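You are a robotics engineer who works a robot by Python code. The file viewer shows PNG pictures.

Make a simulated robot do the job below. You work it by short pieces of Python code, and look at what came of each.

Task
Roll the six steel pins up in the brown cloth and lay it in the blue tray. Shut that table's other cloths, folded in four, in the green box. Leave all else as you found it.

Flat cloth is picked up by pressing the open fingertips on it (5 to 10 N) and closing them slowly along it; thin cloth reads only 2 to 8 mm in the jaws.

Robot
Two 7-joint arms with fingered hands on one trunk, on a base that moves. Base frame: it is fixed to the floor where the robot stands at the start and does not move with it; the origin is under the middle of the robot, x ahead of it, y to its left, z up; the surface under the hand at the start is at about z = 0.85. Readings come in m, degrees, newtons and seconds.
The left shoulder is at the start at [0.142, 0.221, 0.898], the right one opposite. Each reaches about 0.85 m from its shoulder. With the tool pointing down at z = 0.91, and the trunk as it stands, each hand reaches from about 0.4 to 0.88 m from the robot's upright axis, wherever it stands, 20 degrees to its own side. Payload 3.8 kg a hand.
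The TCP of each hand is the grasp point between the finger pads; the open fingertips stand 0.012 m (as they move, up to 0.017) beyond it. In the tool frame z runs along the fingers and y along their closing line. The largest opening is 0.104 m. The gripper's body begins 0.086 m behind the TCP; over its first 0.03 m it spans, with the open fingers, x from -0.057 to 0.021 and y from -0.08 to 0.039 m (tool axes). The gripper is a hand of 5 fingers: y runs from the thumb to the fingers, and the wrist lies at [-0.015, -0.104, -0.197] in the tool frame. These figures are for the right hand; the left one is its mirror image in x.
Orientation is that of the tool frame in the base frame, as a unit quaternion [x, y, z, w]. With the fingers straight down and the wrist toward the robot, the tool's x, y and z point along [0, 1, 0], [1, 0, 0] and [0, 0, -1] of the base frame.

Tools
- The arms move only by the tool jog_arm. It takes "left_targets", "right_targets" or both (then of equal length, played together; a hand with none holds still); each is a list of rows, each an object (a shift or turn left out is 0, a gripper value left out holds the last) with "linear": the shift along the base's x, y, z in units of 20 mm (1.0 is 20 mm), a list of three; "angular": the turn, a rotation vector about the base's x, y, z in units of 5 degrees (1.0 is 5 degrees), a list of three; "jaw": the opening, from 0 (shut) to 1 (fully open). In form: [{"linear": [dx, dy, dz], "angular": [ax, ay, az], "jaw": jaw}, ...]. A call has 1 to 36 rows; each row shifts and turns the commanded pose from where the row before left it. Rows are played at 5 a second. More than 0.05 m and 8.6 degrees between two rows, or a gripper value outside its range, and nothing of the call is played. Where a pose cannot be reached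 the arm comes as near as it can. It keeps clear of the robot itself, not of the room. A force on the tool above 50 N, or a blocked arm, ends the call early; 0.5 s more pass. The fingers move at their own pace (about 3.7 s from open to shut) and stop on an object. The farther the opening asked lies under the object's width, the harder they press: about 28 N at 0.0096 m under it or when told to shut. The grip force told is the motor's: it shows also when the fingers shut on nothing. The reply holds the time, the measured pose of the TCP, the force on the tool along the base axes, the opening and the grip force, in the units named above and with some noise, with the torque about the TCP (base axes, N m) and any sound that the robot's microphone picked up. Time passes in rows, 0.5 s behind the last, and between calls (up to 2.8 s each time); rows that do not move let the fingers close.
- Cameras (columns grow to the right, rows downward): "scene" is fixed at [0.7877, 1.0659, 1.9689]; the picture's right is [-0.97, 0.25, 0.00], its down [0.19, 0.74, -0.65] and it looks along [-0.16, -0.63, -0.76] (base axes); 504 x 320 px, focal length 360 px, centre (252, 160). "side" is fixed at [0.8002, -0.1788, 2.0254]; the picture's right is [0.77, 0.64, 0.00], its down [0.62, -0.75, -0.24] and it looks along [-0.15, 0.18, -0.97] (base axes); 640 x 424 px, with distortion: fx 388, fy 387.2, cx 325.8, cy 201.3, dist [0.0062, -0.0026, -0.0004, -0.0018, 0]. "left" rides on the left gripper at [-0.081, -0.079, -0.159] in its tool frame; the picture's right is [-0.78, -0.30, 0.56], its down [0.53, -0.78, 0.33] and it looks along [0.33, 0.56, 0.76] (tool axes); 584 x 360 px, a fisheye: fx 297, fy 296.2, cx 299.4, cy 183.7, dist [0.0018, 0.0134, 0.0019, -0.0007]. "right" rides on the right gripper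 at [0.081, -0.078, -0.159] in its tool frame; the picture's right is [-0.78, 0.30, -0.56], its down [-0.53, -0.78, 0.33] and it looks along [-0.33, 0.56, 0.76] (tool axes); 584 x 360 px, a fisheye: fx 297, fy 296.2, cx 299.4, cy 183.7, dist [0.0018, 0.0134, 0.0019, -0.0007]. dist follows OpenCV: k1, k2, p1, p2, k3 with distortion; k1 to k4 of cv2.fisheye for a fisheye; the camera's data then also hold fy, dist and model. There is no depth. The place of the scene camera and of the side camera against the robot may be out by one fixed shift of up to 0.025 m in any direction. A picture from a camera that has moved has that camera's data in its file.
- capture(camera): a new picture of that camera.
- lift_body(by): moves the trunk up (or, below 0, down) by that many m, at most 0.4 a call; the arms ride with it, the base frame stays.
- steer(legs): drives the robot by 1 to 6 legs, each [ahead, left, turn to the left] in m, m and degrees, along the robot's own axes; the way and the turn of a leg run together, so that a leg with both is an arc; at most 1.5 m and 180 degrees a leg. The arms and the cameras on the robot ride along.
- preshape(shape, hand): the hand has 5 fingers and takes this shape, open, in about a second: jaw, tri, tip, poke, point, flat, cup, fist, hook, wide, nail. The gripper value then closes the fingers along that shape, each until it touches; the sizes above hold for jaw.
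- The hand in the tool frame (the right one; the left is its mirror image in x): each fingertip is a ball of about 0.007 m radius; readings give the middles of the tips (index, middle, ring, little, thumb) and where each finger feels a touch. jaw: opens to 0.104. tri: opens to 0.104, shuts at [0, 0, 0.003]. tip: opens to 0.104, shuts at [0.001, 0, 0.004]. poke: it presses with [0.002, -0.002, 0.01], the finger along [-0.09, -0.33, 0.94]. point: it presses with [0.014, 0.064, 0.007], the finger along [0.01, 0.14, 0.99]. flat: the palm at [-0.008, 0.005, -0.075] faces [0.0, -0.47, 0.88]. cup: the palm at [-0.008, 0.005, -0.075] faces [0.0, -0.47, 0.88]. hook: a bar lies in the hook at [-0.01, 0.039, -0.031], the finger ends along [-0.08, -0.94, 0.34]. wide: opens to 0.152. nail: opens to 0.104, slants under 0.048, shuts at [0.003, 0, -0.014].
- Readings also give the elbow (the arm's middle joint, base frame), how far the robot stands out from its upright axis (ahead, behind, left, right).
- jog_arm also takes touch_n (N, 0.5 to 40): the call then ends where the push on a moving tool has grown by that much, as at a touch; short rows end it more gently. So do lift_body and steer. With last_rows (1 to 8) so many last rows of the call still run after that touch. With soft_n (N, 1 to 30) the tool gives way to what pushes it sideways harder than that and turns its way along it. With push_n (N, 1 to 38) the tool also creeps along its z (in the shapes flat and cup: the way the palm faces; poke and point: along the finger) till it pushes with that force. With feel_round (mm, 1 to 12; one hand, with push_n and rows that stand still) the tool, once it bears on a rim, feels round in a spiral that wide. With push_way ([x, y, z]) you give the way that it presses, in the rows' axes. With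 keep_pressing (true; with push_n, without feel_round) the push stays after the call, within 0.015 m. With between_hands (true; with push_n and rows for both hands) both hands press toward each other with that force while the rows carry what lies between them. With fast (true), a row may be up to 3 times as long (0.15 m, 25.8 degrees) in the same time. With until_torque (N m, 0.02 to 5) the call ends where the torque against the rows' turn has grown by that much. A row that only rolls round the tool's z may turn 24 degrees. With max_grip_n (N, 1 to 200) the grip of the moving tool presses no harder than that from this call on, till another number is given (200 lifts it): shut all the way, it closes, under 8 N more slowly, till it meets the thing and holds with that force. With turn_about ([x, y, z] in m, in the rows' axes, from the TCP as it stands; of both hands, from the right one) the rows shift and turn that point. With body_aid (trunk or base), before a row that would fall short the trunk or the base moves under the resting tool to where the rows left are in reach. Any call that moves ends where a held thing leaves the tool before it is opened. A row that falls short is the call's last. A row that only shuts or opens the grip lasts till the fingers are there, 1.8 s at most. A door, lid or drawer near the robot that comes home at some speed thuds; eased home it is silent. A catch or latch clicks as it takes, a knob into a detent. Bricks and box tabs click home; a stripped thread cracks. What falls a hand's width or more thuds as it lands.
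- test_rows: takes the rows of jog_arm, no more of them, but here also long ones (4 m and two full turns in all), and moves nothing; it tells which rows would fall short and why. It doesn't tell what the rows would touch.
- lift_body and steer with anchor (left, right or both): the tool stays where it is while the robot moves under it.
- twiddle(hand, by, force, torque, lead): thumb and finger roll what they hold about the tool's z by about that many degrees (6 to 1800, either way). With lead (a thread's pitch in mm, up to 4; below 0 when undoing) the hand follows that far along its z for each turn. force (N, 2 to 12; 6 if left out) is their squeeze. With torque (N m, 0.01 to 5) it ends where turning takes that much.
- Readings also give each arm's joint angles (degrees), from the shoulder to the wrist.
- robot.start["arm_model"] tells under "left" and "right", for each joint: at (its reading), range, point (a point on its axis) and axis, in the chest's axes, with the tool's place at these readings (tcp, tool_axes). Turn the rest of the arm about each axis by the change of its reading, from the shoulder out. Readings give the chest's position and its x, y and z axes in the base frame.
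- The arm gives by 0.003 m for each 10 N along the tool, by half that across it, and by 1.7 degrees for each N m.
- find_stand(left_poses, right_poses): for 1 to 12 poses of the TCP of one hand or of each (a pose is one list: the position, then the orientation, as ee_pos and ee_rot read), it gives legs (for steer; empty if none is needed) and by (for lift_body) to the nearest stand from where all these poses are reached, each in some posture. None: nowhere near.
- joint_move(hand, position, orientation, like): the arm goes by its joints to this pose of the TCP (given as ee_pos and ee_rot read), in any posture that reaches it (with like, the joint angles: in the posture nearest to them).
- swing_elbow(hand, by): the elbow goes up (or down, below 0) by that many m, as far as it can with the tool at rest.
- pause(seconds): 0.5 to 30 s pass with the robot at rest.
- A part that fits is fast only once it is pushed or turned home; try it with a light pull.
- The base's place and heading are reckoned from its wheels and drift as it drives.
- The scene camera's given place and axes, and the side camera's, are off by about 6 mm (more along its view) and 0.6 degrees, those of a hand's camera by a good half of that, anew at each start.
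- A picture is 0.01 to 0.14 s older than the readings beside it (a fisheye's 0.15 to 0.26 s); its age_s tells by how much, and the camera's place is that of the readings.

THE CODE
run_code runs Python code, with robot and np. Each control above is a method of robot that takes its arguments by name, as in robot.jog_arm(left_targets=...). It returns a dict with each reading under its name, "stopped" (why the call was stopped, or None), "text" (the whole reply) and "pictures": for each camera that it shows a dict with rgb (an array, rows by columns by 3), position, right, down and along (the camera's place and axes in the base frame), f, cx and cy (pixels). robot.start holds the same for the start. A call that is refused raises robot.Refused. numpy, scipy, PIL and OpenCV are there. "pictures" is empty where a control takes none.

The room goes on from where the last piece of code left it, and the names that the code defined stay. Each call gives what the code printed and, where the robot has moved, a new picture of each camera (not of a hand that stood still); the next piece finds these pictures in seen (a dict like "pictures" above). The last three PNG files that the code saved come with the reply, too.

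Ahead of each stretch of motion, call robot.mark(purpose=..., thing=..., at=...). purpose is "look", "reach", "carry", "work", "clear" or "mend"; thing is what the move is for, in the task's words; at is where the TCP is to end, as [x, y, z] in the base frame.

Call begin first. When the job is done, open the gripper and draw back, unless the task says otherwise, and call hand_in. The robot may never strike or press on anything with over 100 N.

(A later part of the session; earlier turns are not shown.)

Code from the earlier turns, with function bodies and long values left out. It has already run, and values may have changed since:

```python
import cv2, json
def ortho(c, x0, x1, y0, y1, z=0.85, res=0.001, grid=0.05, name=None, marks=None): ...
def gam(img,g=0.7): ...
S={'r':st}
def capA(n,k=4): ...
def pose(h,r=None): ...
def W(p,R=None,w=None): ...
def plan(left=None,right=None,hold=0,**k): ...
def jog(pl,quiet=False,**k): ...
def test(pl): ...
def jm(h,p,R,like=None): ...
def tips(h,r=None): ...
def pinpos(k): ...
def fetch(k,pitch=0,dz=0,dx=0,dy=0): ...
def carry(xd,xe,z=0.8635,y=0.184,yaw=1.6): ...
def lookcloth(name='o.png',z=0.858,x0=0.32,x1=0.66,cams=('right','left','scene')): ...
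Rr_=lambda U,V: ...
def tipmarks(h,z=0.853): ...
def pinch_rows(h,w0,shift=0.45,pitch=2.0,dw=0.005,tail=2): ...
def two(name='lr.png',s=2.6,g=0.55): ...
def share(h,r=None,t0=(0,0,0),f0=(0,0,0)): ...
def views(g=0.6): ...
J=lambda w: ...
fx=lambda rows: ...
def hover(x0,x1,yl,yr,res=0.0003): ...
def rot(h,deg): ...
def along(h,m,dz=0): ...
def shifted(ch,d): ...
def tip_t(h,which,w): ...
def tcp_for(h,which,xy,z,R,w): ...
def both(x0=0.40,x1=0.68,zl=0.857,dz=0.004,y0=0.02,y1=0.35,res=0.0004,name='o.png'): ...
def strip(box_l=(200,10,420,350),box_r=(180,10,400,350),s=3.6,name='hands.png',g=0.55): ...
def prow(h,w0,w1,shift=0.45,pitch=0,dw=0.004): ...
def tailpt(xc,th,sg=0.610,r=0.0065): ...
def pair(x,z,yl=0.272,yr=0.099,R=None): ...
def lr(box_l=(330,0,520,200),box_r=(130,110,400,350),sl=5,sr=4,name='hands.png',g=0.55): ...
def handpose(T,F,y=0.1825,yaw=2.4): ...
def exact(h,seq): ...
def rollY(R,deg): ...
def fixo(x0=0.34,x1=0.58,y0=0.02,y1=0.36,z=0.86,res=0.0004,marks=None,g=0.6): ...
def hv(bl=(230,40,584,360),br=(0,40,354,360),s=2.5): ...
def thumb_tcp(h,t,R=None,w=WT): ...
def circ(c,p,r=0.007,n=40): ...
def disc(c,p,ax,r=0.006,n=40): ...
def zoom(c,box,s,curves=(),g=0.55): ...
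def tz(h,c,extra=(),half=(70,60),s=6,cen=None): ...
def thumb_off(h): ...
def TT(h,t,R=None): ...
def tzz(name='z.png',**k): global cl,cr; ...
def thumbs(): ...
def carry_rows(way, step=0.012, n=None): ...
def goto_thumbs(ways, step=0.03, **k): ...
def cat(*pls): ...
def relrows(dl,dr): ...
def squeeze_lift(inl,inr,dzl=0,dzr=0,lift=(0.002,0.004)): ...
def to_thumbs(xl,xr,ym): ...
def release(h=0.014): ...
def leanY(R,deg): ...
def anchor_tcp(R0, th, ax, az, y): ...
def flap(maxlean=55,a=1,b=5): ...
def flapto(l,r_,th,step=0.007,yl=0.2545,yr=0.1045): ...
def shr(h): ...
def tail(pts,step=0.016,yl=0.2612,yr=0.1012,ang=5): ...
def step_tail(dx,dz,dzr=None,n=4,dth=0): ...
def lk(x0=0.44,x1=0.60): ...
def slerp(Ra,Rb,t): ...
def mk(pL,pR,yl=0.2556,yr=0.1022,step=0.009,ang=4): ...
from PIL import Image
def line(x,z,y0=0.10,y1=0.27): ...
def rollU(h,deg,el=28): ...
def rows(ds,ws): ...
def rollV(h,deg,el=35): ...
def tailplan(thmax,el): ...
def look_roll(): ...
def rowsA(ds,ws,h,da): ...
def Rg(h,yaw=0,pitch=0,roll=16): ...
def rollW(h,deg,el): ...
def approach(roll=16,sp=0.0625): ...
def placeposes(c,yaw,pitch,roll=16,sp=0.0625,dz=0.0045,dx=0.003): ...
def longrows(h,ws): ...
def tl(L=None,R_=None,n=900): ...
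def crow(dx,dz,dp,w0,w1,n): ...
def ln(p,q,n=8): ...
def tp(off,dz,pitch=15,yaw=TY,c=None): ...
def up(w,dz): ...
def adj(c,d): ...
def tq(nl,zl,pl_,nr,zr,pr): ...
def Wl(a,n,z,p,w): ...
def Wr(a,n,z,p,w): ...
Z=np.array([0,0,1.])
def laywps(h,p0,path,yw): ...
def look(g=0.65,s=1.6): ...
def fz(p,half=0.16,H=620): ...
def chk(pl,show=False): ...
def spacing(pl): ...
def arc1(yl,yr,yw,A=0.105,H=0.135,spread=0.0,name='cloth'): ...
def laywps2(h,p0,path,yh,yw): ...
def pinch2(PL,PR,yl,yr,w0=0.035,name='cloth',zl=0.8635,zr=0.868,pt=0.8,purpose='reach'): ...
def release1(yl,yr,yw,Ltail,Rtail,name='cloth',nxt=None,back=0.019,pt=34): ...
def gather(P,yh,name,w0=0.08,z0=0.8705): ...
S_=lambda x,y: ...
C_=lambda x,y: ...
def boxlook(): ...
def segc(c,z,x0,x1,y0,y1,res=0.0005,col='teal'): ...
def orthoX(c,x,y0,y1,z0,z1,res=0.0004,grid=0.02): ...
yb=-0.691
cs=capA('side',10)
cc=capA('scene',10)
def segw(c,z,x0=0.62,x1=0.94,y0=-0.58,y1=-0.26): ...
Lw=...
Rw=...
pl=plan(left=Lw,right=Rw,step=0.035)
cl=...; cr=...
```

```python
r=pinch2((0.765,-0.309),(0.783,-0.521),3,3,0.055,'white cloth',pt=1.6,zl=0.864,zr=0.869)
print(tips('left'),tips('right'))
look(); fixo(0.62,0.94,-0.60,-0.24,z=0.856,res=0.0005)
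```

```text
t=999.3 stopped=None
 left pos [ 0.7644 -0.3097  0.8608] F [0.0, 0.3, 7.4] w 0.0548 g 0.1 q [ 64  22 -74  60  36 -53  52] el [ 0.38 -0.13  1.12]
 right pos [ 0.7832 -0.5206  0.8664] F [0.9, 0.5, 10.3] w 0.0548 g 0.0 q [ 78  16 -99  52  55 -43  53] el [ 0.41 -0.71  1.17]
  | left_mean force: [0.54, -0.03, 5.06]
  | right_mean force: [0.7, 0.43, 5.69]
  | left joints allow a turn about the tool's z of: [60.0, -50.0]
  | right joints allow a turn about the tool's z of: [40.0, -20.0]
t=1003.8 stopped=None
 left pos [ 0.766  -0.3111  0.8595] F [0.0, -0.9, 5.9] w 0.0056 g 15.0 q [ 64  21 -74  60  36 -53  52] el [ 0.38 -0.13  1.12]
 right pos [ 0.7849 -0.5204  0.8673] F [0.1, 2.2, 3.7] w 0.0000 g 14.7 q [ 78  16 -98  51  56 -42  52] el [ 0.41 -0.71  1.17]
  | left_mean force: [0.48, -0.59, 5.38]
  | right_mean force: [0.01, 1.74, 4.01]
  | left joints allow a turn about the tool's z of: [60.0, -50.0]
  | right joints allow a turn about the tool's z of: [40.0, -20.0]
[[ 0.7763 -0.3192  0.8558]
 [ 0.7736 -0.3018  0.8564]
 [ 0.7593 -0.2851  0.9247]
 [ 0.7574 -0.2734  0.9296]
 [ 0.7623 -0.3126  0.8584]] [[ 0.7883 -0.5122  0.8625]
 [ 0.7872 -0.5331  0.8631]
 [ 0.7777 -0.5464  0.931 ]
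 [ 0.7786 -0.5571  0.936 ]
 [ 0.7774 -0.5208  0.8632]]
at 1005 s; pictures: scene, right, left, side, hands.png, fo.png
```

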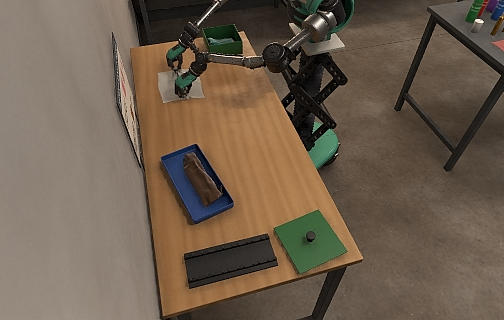

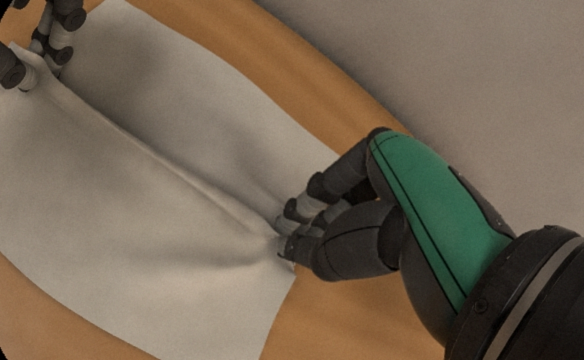

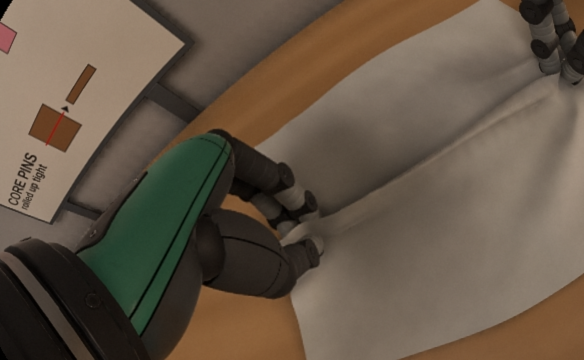

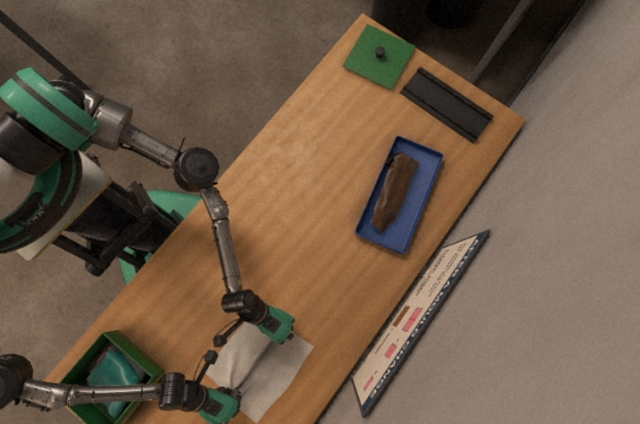

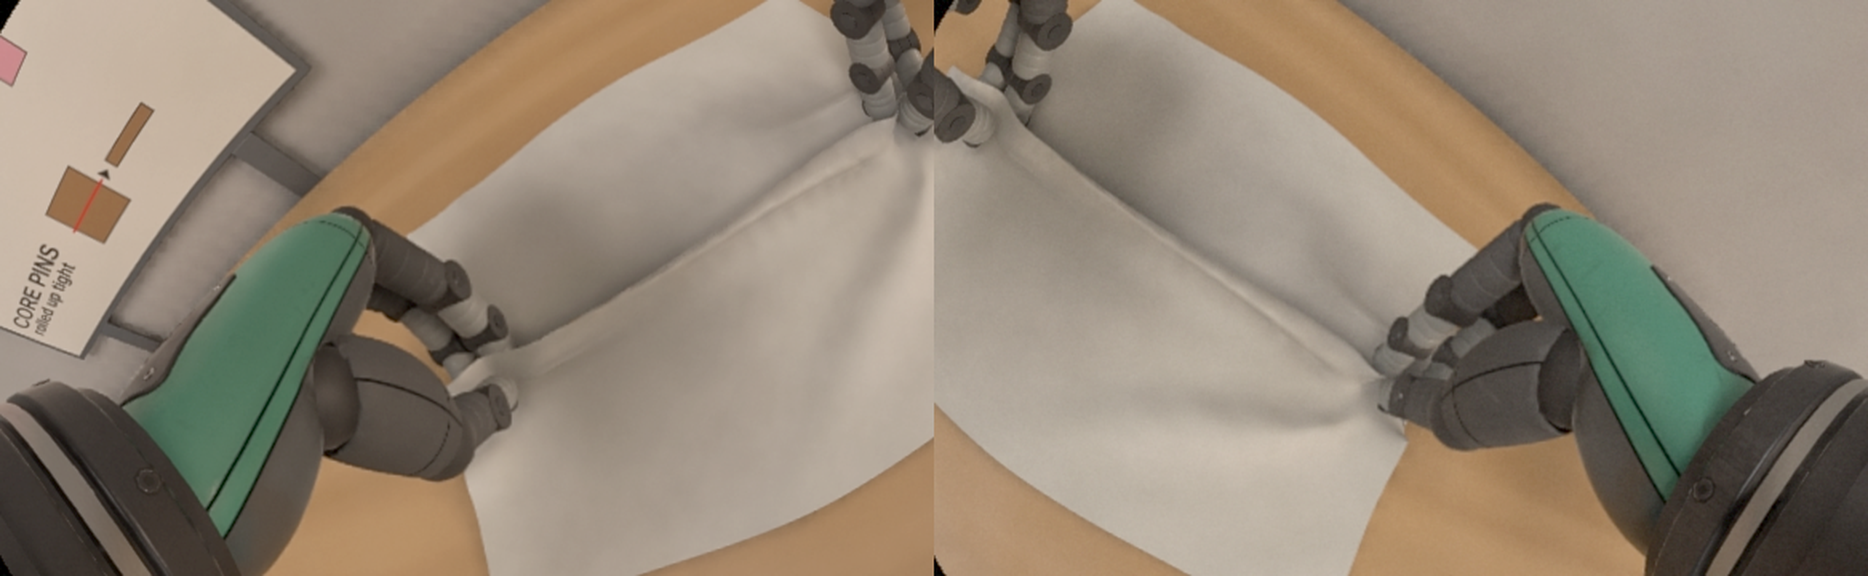

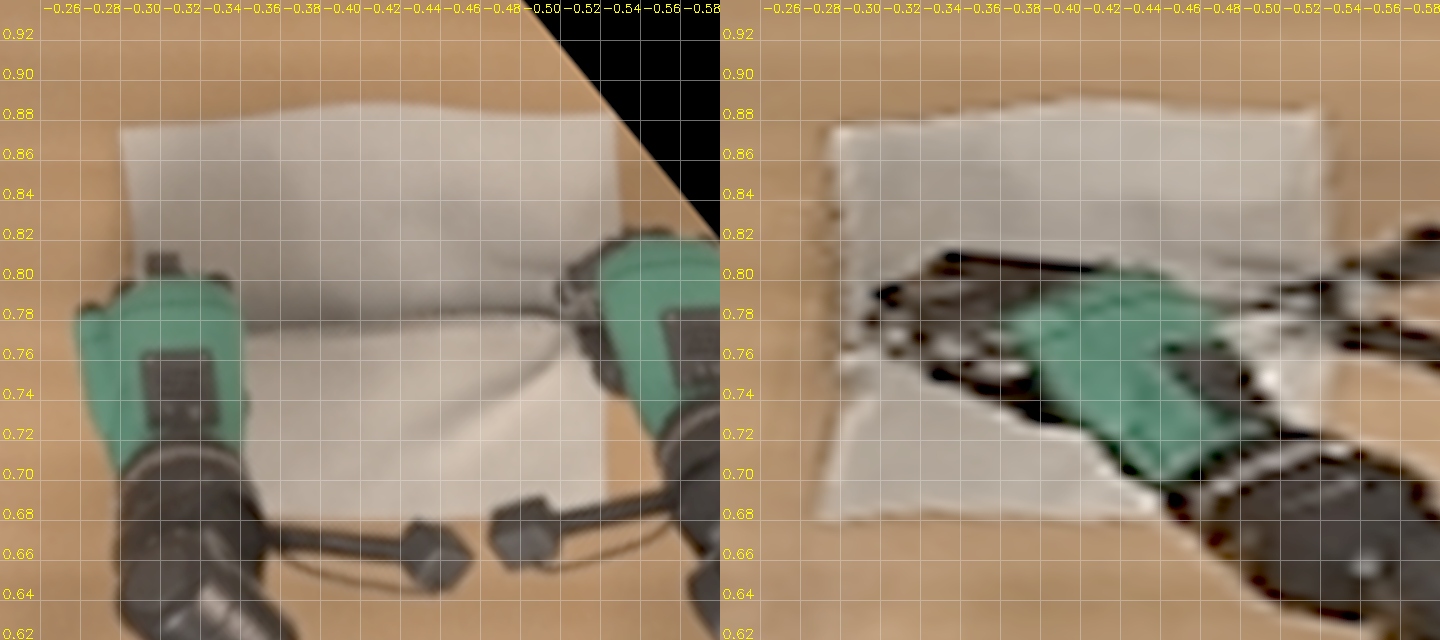

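```python
cl=capA('left',4); cr=capA('right',6)
a=zoom(cl,(484,10,584,110),8.5); b=zoom(cr,(240,180,340,280),8.5)
Image.fromarray(gam(np.hstack([a,b]),0.55)).save('a.png')
print(S['r']['text'])
```

```text
time: 1003.8
left_ee_pos: [0.766, -0.3111, 0.8595]
left_ee_rot: [0.688, 0.725, 0.005, 0.012]
left_force: [0.0, -0.9, 5.9]
left_mean force: [0.48, -0.59, 5.38]
left_ft_torque: [0.04, 0.11, 0.03]
left_width: 0.0056
left_grasp_force: 15.0
left_shape: tri
left_fingertips: [[-0.0086, 0.0098, 0.004], [0.0089, 0.008, 0.0032], [0.0256, -0.0038, -0.0656], [0.0374, -0.0049, -0.0706], [-0.0013, -0.0038, 0.001]]
left_joint angles: [64.2, 21.3, -74.2, 59.7, 35.7, -52.6, 51.5]
left_elbow: [0.3821, -0.1321, 1.12]
right_ee_pos: [0.7849, -0.5204, 0.8673]
right_ee_rot: [0.689, 0.725, 0.011, 0.005]
right_force: [0.1, 2.2, 3.7]
right_mean force: [0.01, 1.74, 4.01]
right_ft_torque: [-0.01, 0.16, -0.04]
right_width: 0.0
right_grasp_force: 14.7
right_shape: tri
right_fingertips: [[0.008, 0.0037, 0.0049], [-0.0128, 0.0016, 0.0041], [-0.0251, -0.0071, -0.0641], [-0.0358, -0.0066, -0.0692], [0.0, -0.0076, 0.0039]]
right_joint angles: [77.8, 16.4, -98.2, 51.4, 55.5, -42.3, 52.2]
right_elbow: [0.4139, -0.7071, 1.169]
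left joints allow a turn about the tool's z of: [60.0, -50.0]
right joints allow a turn about the tool's z of: [40.0, -20.0]
trunk travel left (down, up): [-0.321, 0.136]
robot x, y, heading: [0.1101, -0.4302, 0.7]
stands out: [0.72, 0.39, 0.37, 0.36]
chest position: [0.092, -0.4353, 1.2497]
chest axes: [[0.9987, 0.011, -0.0488], [-0.0111, 0.9999, -0.0001], [0.0488, 0.0006, 0.9988]]
at 1005 s; pictures: a.png
```

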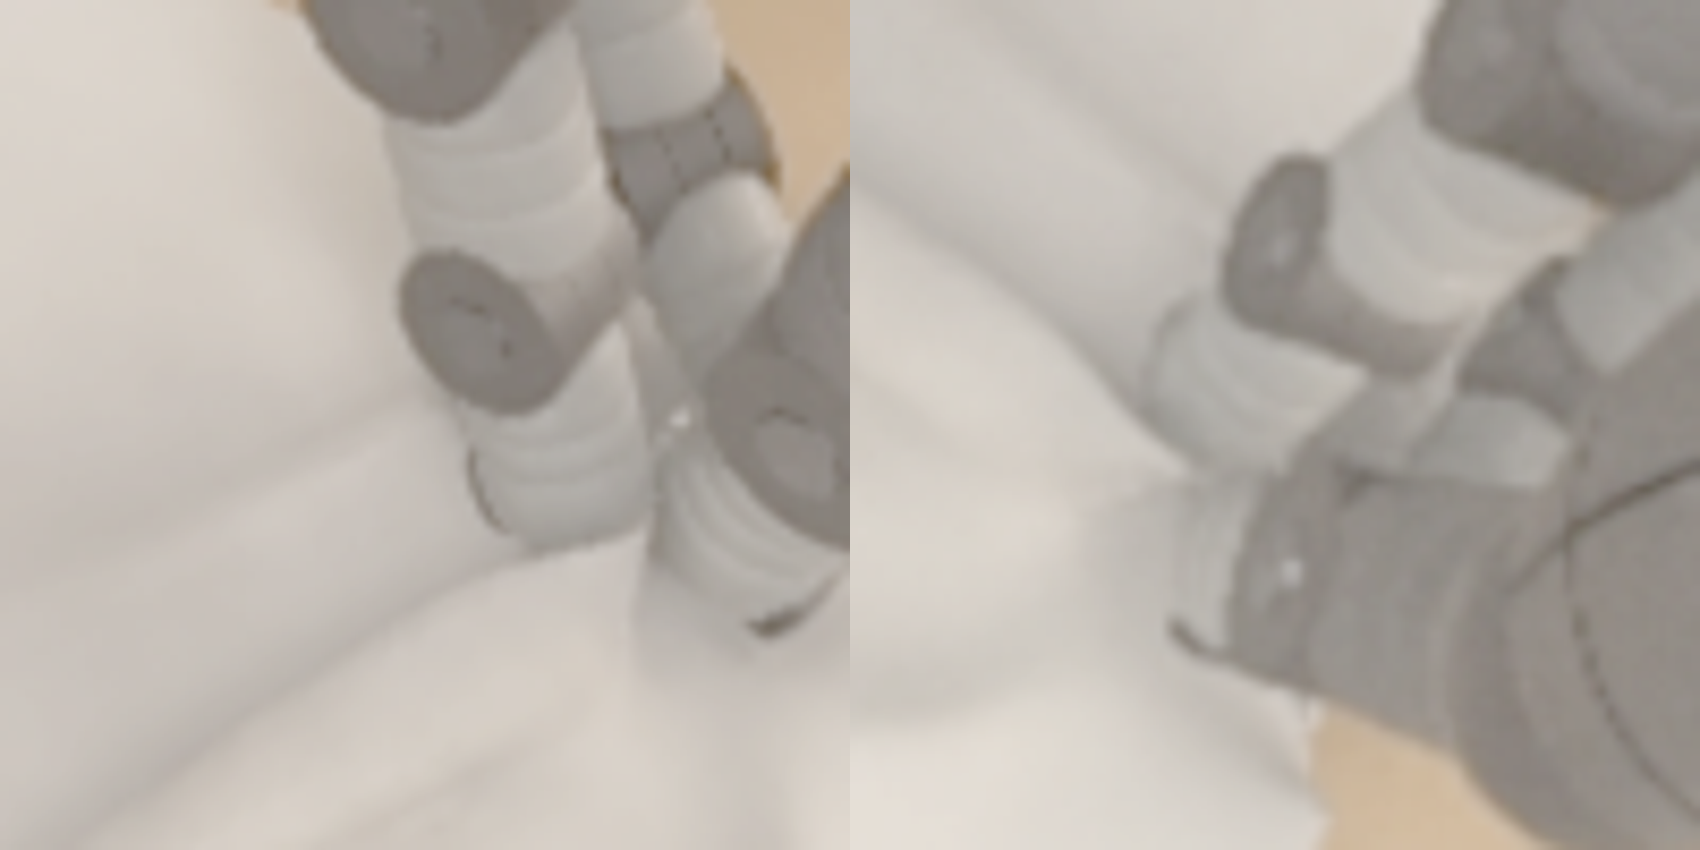

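```python
pL,_=pose('left'); pR,_=pose('right'); pL0,pR0=pL.copy(),pR.copy()
pl=plan(left=[W(pL+[-0.002,0,0.022],Rg('left',3,1,0))],right=[W(pR+[-0.002,0,0.021],Rg('right',3,1,0))],step=0.01)
if chk(pl):
    robot.mark(purpose='work',thing='white cloth',at=list(pL+[-0.002,0,0.022]))
    r=jog(pl)
    look(); both(0.62,0.94,0.853,0.004,-0.60,-0.24,0.0004)
```

```text
t=1006.1 stopped=None
 left pos [ 0.7647 -0.3109  0.8781] F [0.1, -1.7, 0.3] w 0.0057 g 15.3 q [ 65  22 -73  63  36 -56  51] el [ 0.38 -0.13  1.13]
 right pos [ 0.784  -0.5214  0.8846] F [0.5, 1.2, 0.0] w 0.0000 g 14.9 q [ 80  18 -98  55  55 -45  53] el [ 0.41 -0.72  1.18]
  | left joints allow a turn about the tool's z of: [60.0, -50.0]
  | right joints allow a turn about the tool's z of: [50.0, -50.0]
at 1006 s; pictures: scene, right, left, side, hands.png, o.png
```

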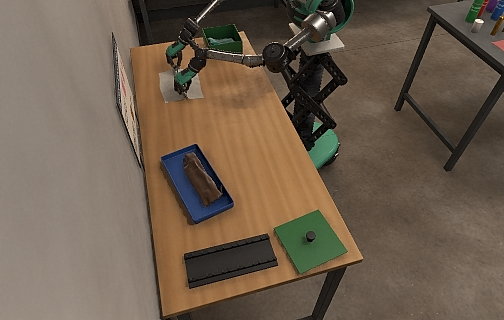

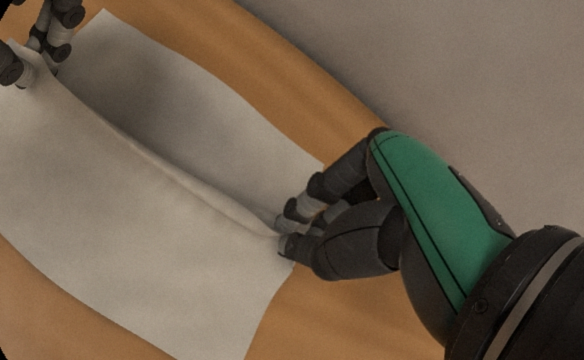

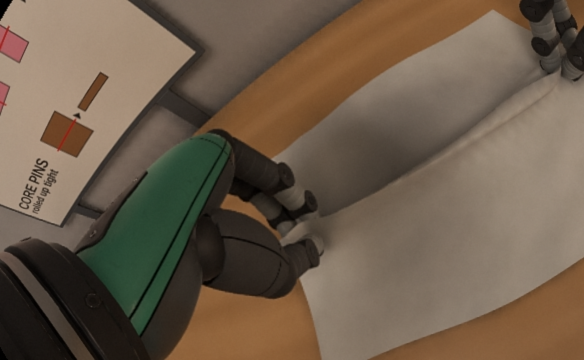

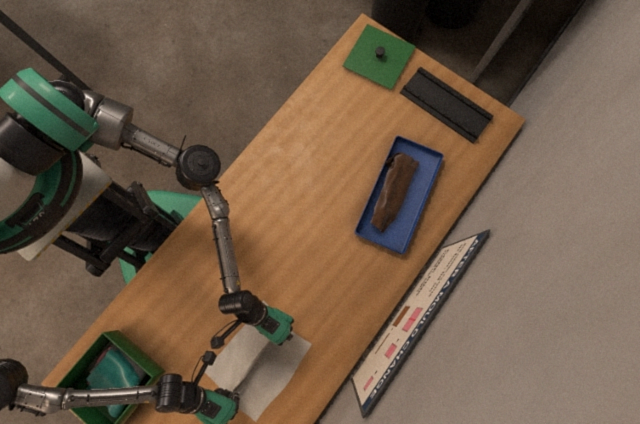

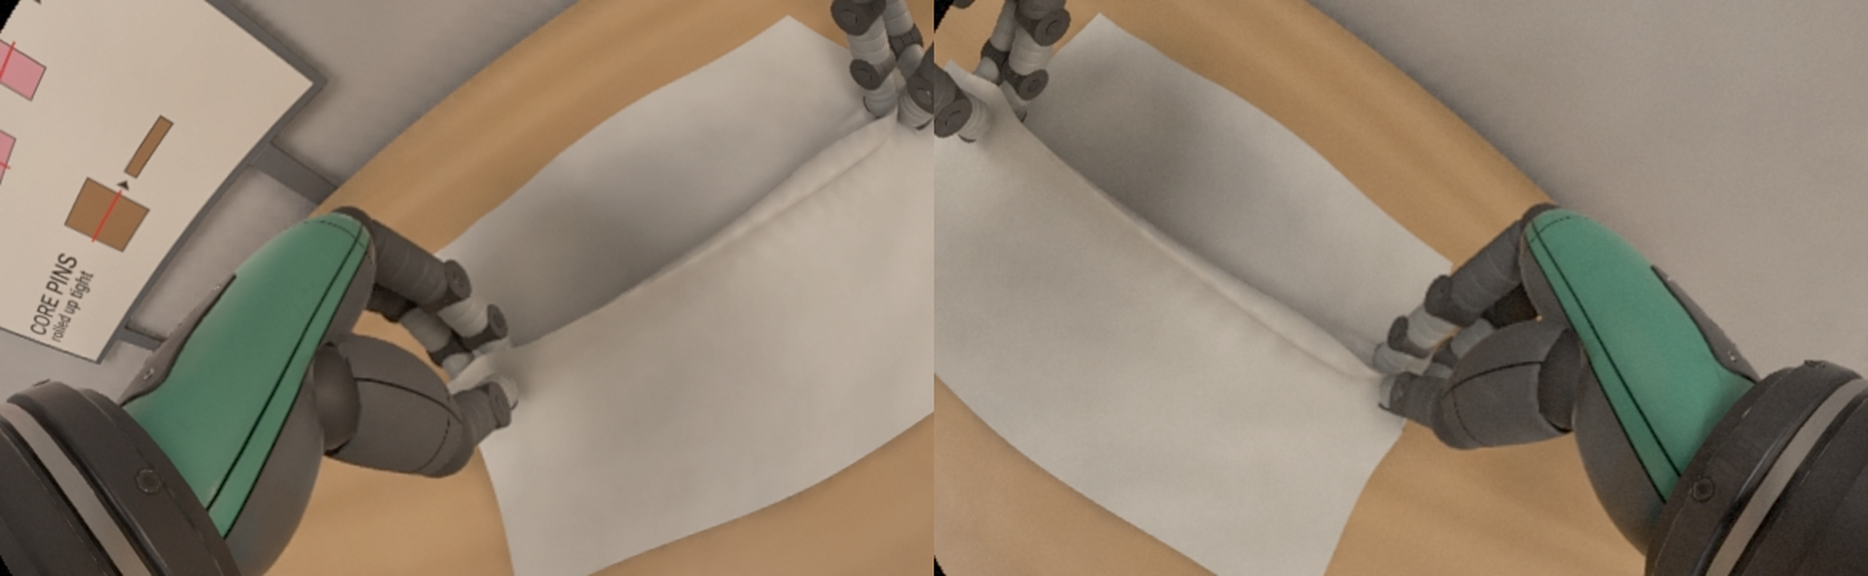

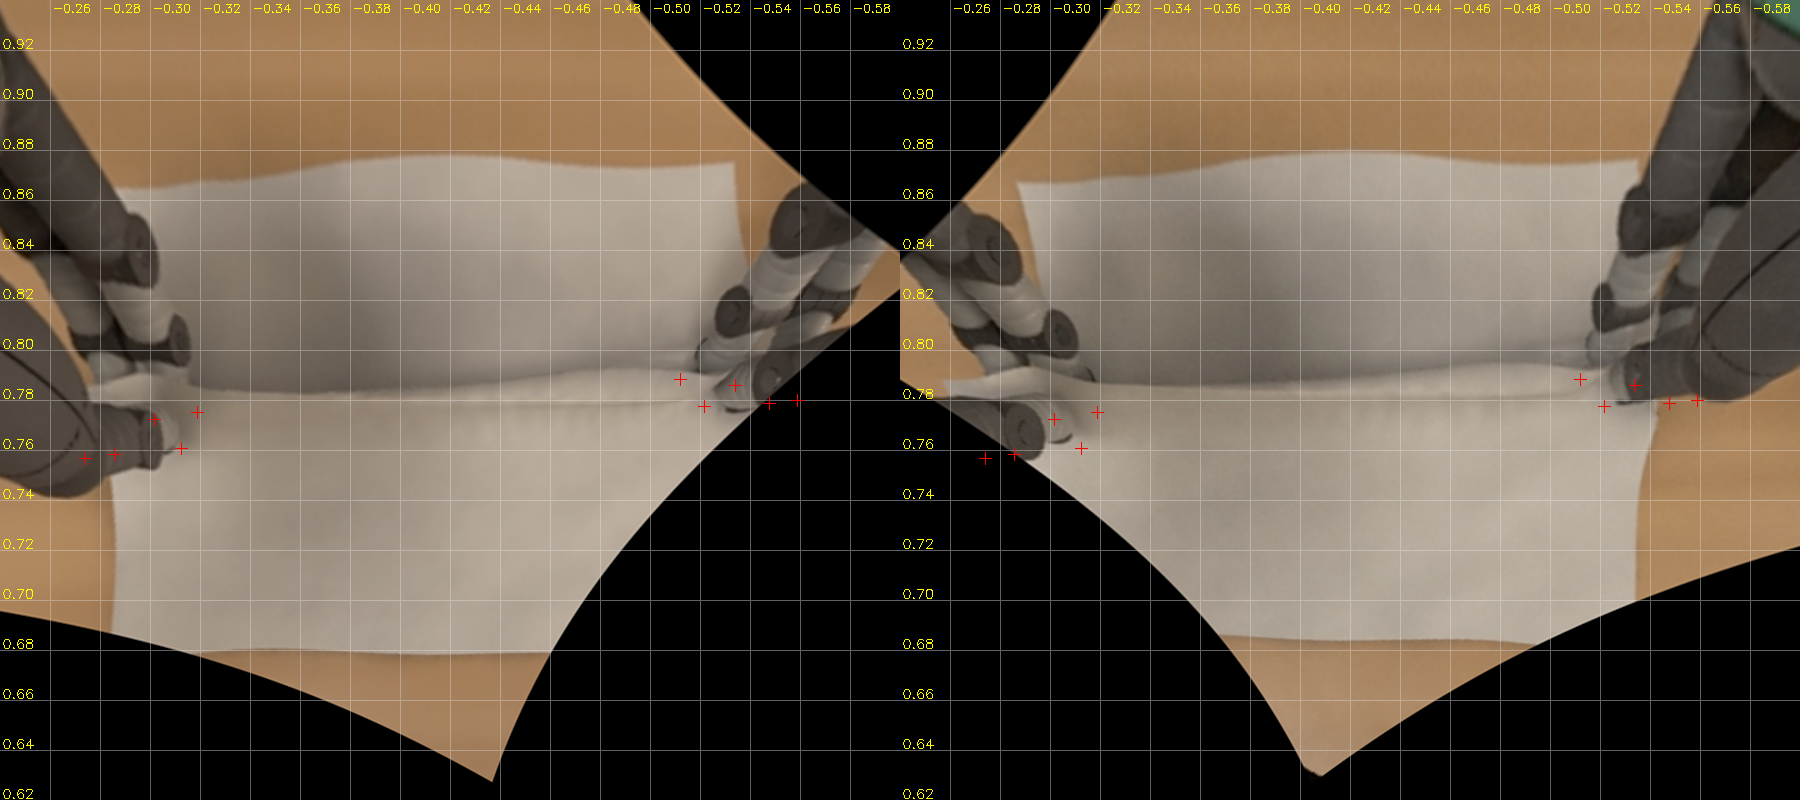

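```python
path=[(-0.012,0.903,4),(-0.030,0.932,10)]
pl=plan(left=laywps2('left',pL0,path,3,2),right=laywps2('right',pR0,path,3,2),step=0.016)
if chk(pl):
    r=jog(pl)
    look()
```

```text
t=1007.8 stopped=None
 left pos [ 0.7357 -0.3122  0.9323] F [0.1, -1.9, 0.1] w 0.0058 g 15.3 q [ 64  33 -72  86  25 -62  62] el [ 0.36 -0.08  1.13]
 right pos [ 0.7546 -0.5213  0.9365] F [0.5, 1.6, -0.2] w 0.0000 g 14.6 q [ 84  30 -99  80  39 -51  71] el [ 0.4  -0.77  1.2 ]
  | left joints allow a turn about the tool's z of: [100.0, -90.0]
  | right joints allow a turn about the tool's z of: [80.0, -30.0]
at 1008 s; pictures: scene, right, left, side, hands.png
```

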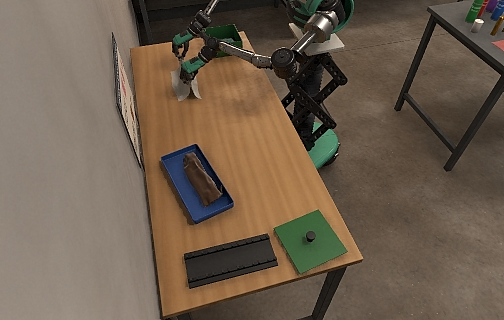

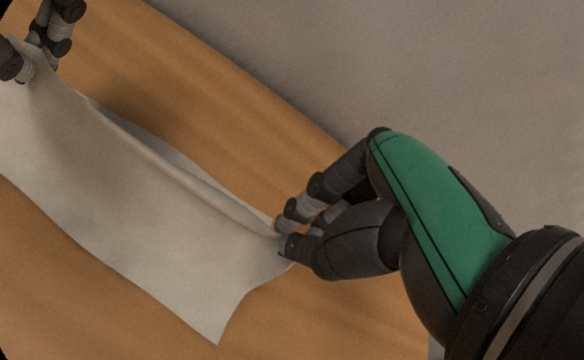

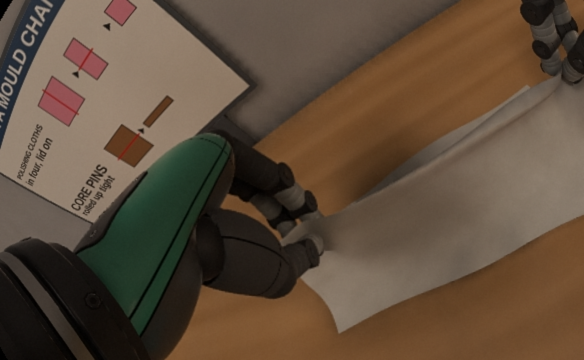

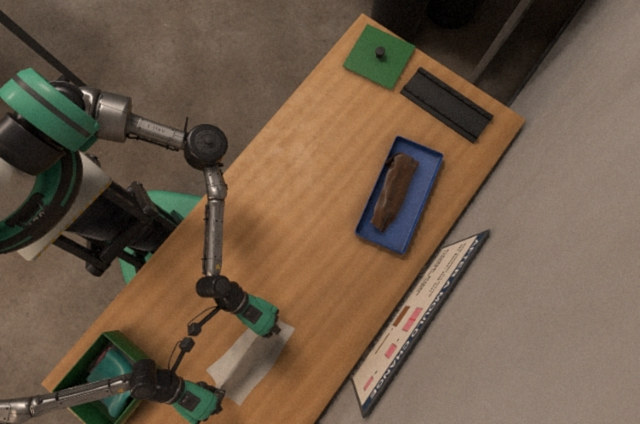

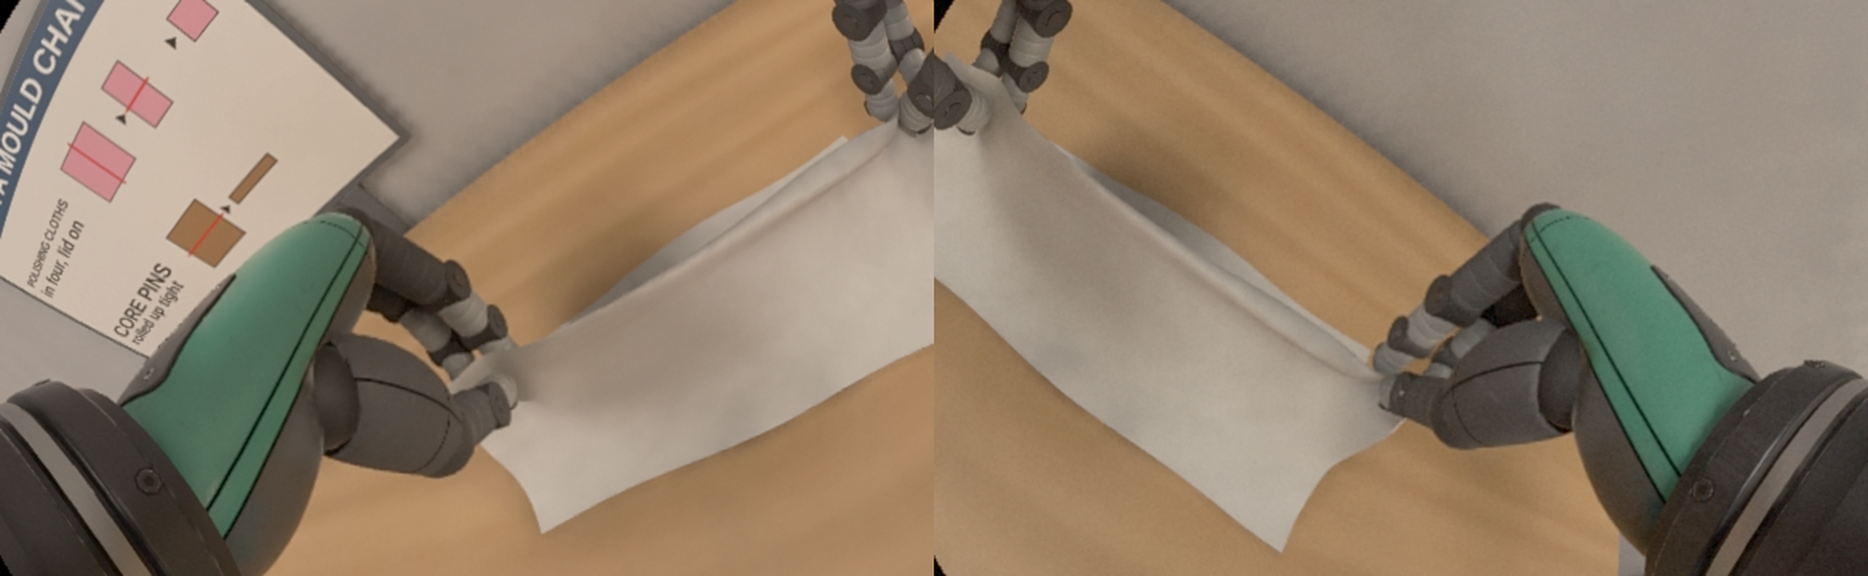

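```python
yw=2; u=np.array([np.cos(np.radians(yw)),np.sin(np.radians(yw)),0]); v=np.array([-u[1],u[0],0])
path=[(-0.052,0.962,16,0.004),(-0.078,0.980,24,0.014),(-0.102,0.978,31,0.022)]
Lw=[];Rw=[]
for a,z,pt,s in path:
    p=pL0+u*a+v*s; p[2]=z; Lw.append(W(p,Rg('left',3,pt,0)))
    p=pR0+u*a+v*s; p[2]=z+0.014; Rw.append(W(p,Rg('right',3,pt,0)))
pl=plan(left=Lw,right=Rw,step=0.016)
print(len(pl['left_targets']))
if chk(pl):
    r=jog(pl)
    look(); fz((pose('left')[0]+pose('right')[0])/2-Z*0.06,0.2)
```

```text
8
t=1009.8 stopped=None
 left pos [ 0.6638 -0.2926  0.9783] F [0.3, -1.9, 0.2] w 0.0057 g 14.6 q [ 54  50 -74 116  -5 -66  83] el [ 0.3  -0.01  1.12]
 right pos [ 0.6812 -0.5017  0.9921] F [1.0, 2.1, -0.2] w 0.0000 g 14.5 q [  80   41 -100  111    3  -66   96] el [ 0.37 -0.82  1.19]
  | left joints allow a turn about the tool's z of: [70.0, -80.0]
  | right joints allow a turn about the tool's z of: [110.0, -80.0]
at 1010 s; pictures: scene, right, left, side, hands.png, fz.png
```

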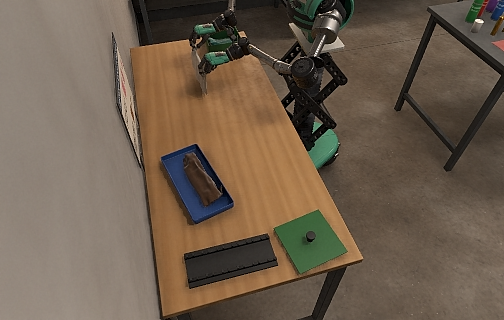

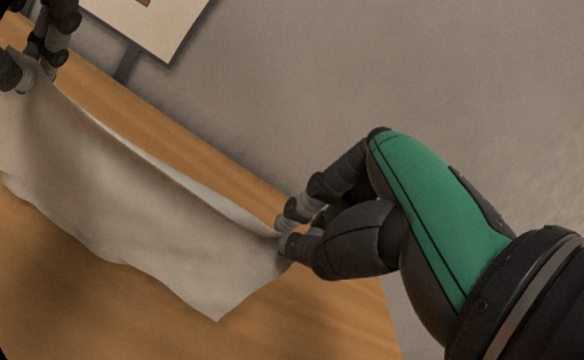

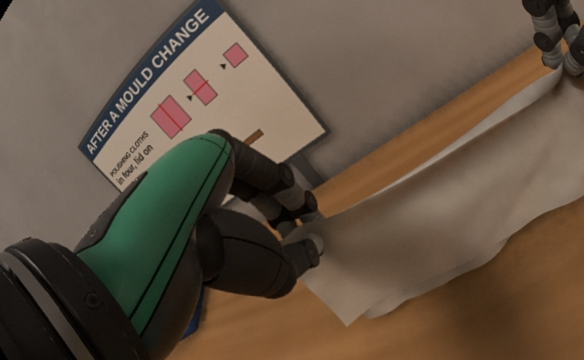

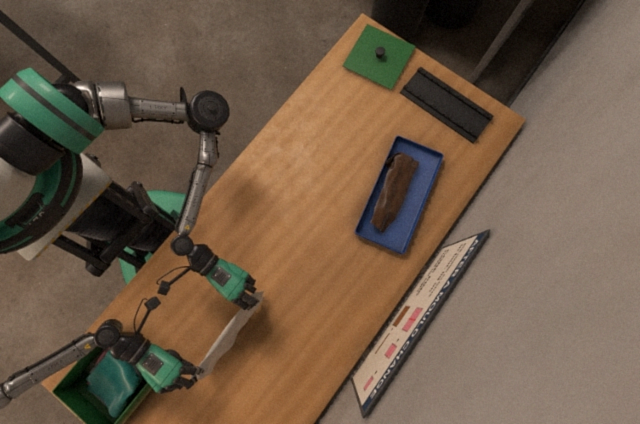

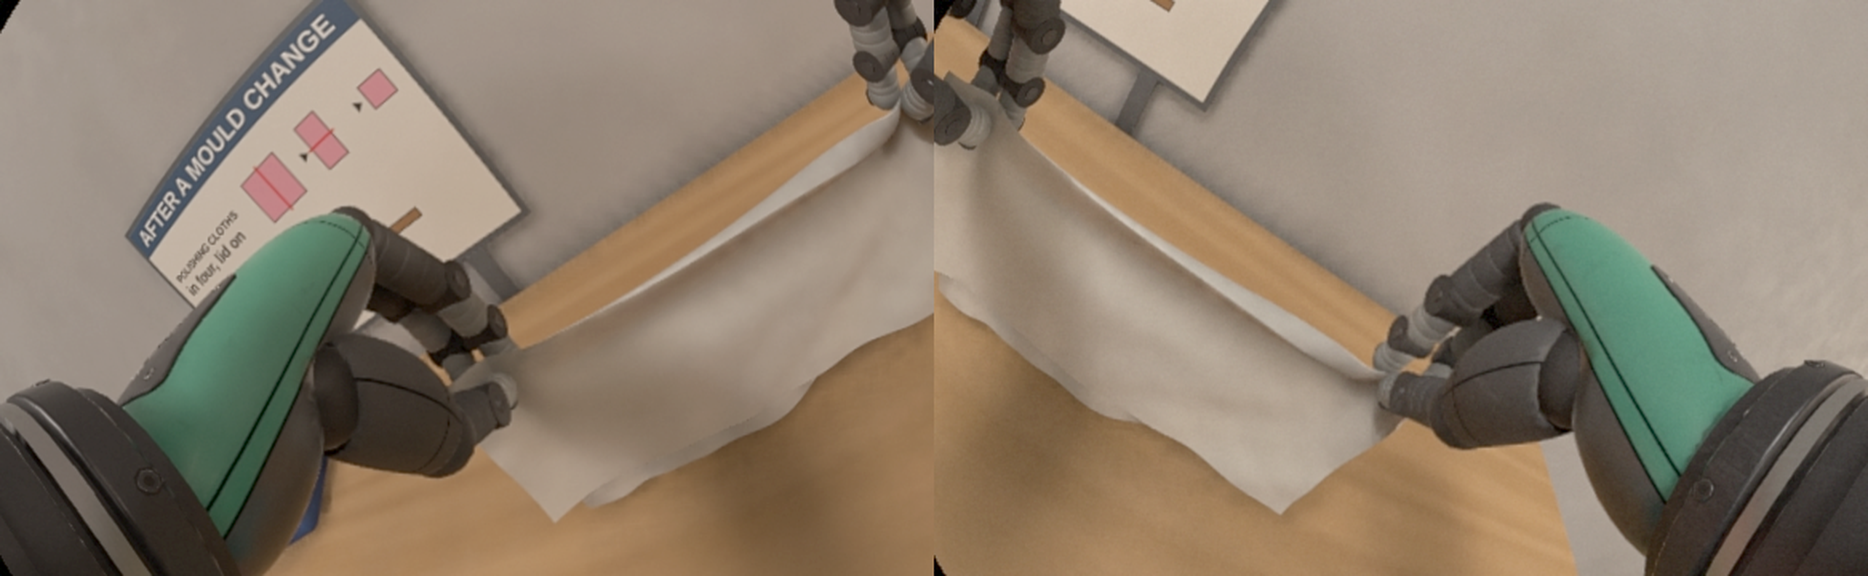

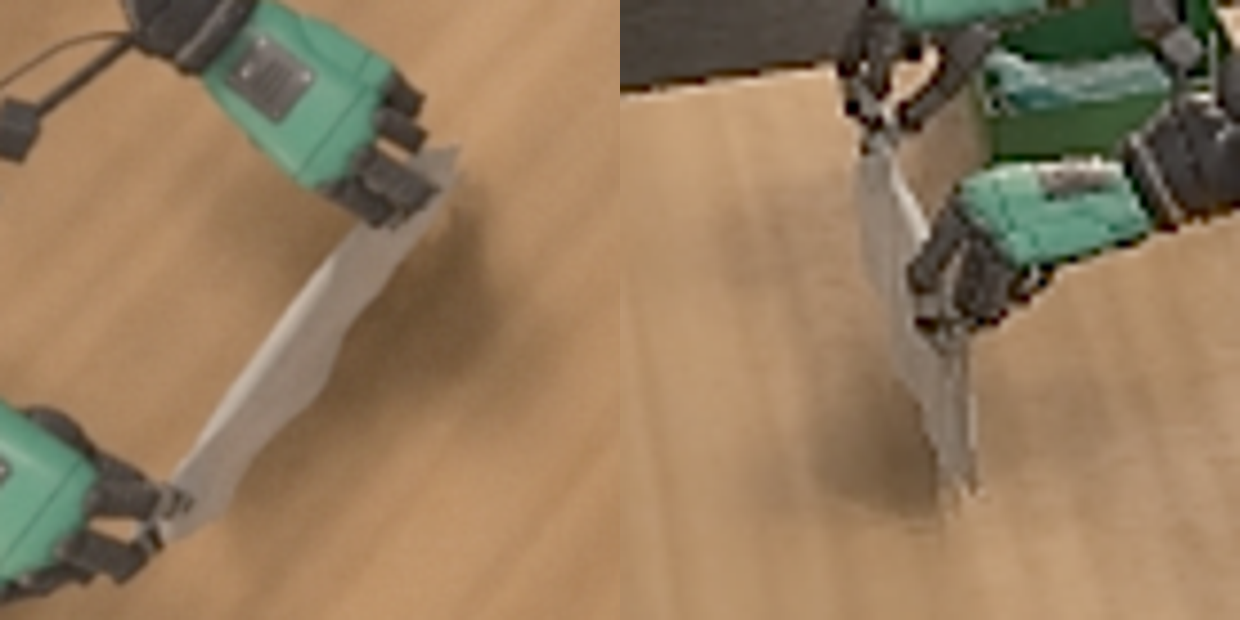

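```python
pL,_=pose('left'); pR,_=pose('right')
pathL=[(-0.005,0.962,33),(-0.020,0.942,36),(-0.046,0.917,37),(-0.080,0.893,38),(-0.116,0.877,38)]
pathR=[(-0.006,0.970,33),(-0.023,0.949,36),(-0.051,0.922,37),(-0.088,0.895,38),(-0.126,0.877,38)]
pl=plan(left=laywps2('left',pL,pathL,3,2),right=laywps2('right',pR,pathR,3,2),step=0.018)
print(len(pl['left_targets']))
if chk(pl,True):
    robot.mark(purpose='work',thing='white cloth',at=[0.548,-0.297,0.877])
    r=jog(pl)
    look(); fixo(0.46,0.74,-0.60,-0.22,z=0.858,res=0.0005)
```

```text
12
every row is in reach
t=1013.1 stopped=None
 left pos [ 0.5467 -0.2974  0.8767] F [0.3, -2.5, 0.3] w 0.0057 g 15.5 q [ 36  52 -86 121 -41 -74 102] el [ 0.24 -0.    1.08]
 right pos [ 0.5558 -0.5061  0.8817] F [1.1, 2.6, 0.0] w 0.0000 g 15.2 q [  63   42 -113  118  -30  -82  112] el [ 0.34 -0.83  1.12]
  | left joints allow a turn about the tool's z of: [110.0, -150.0]
  | right joints allow a turn about the tool's z of: [140.0, -100.0]
at 1013 s; pictures: scene, right, left, side, hands.png, fo.png
```

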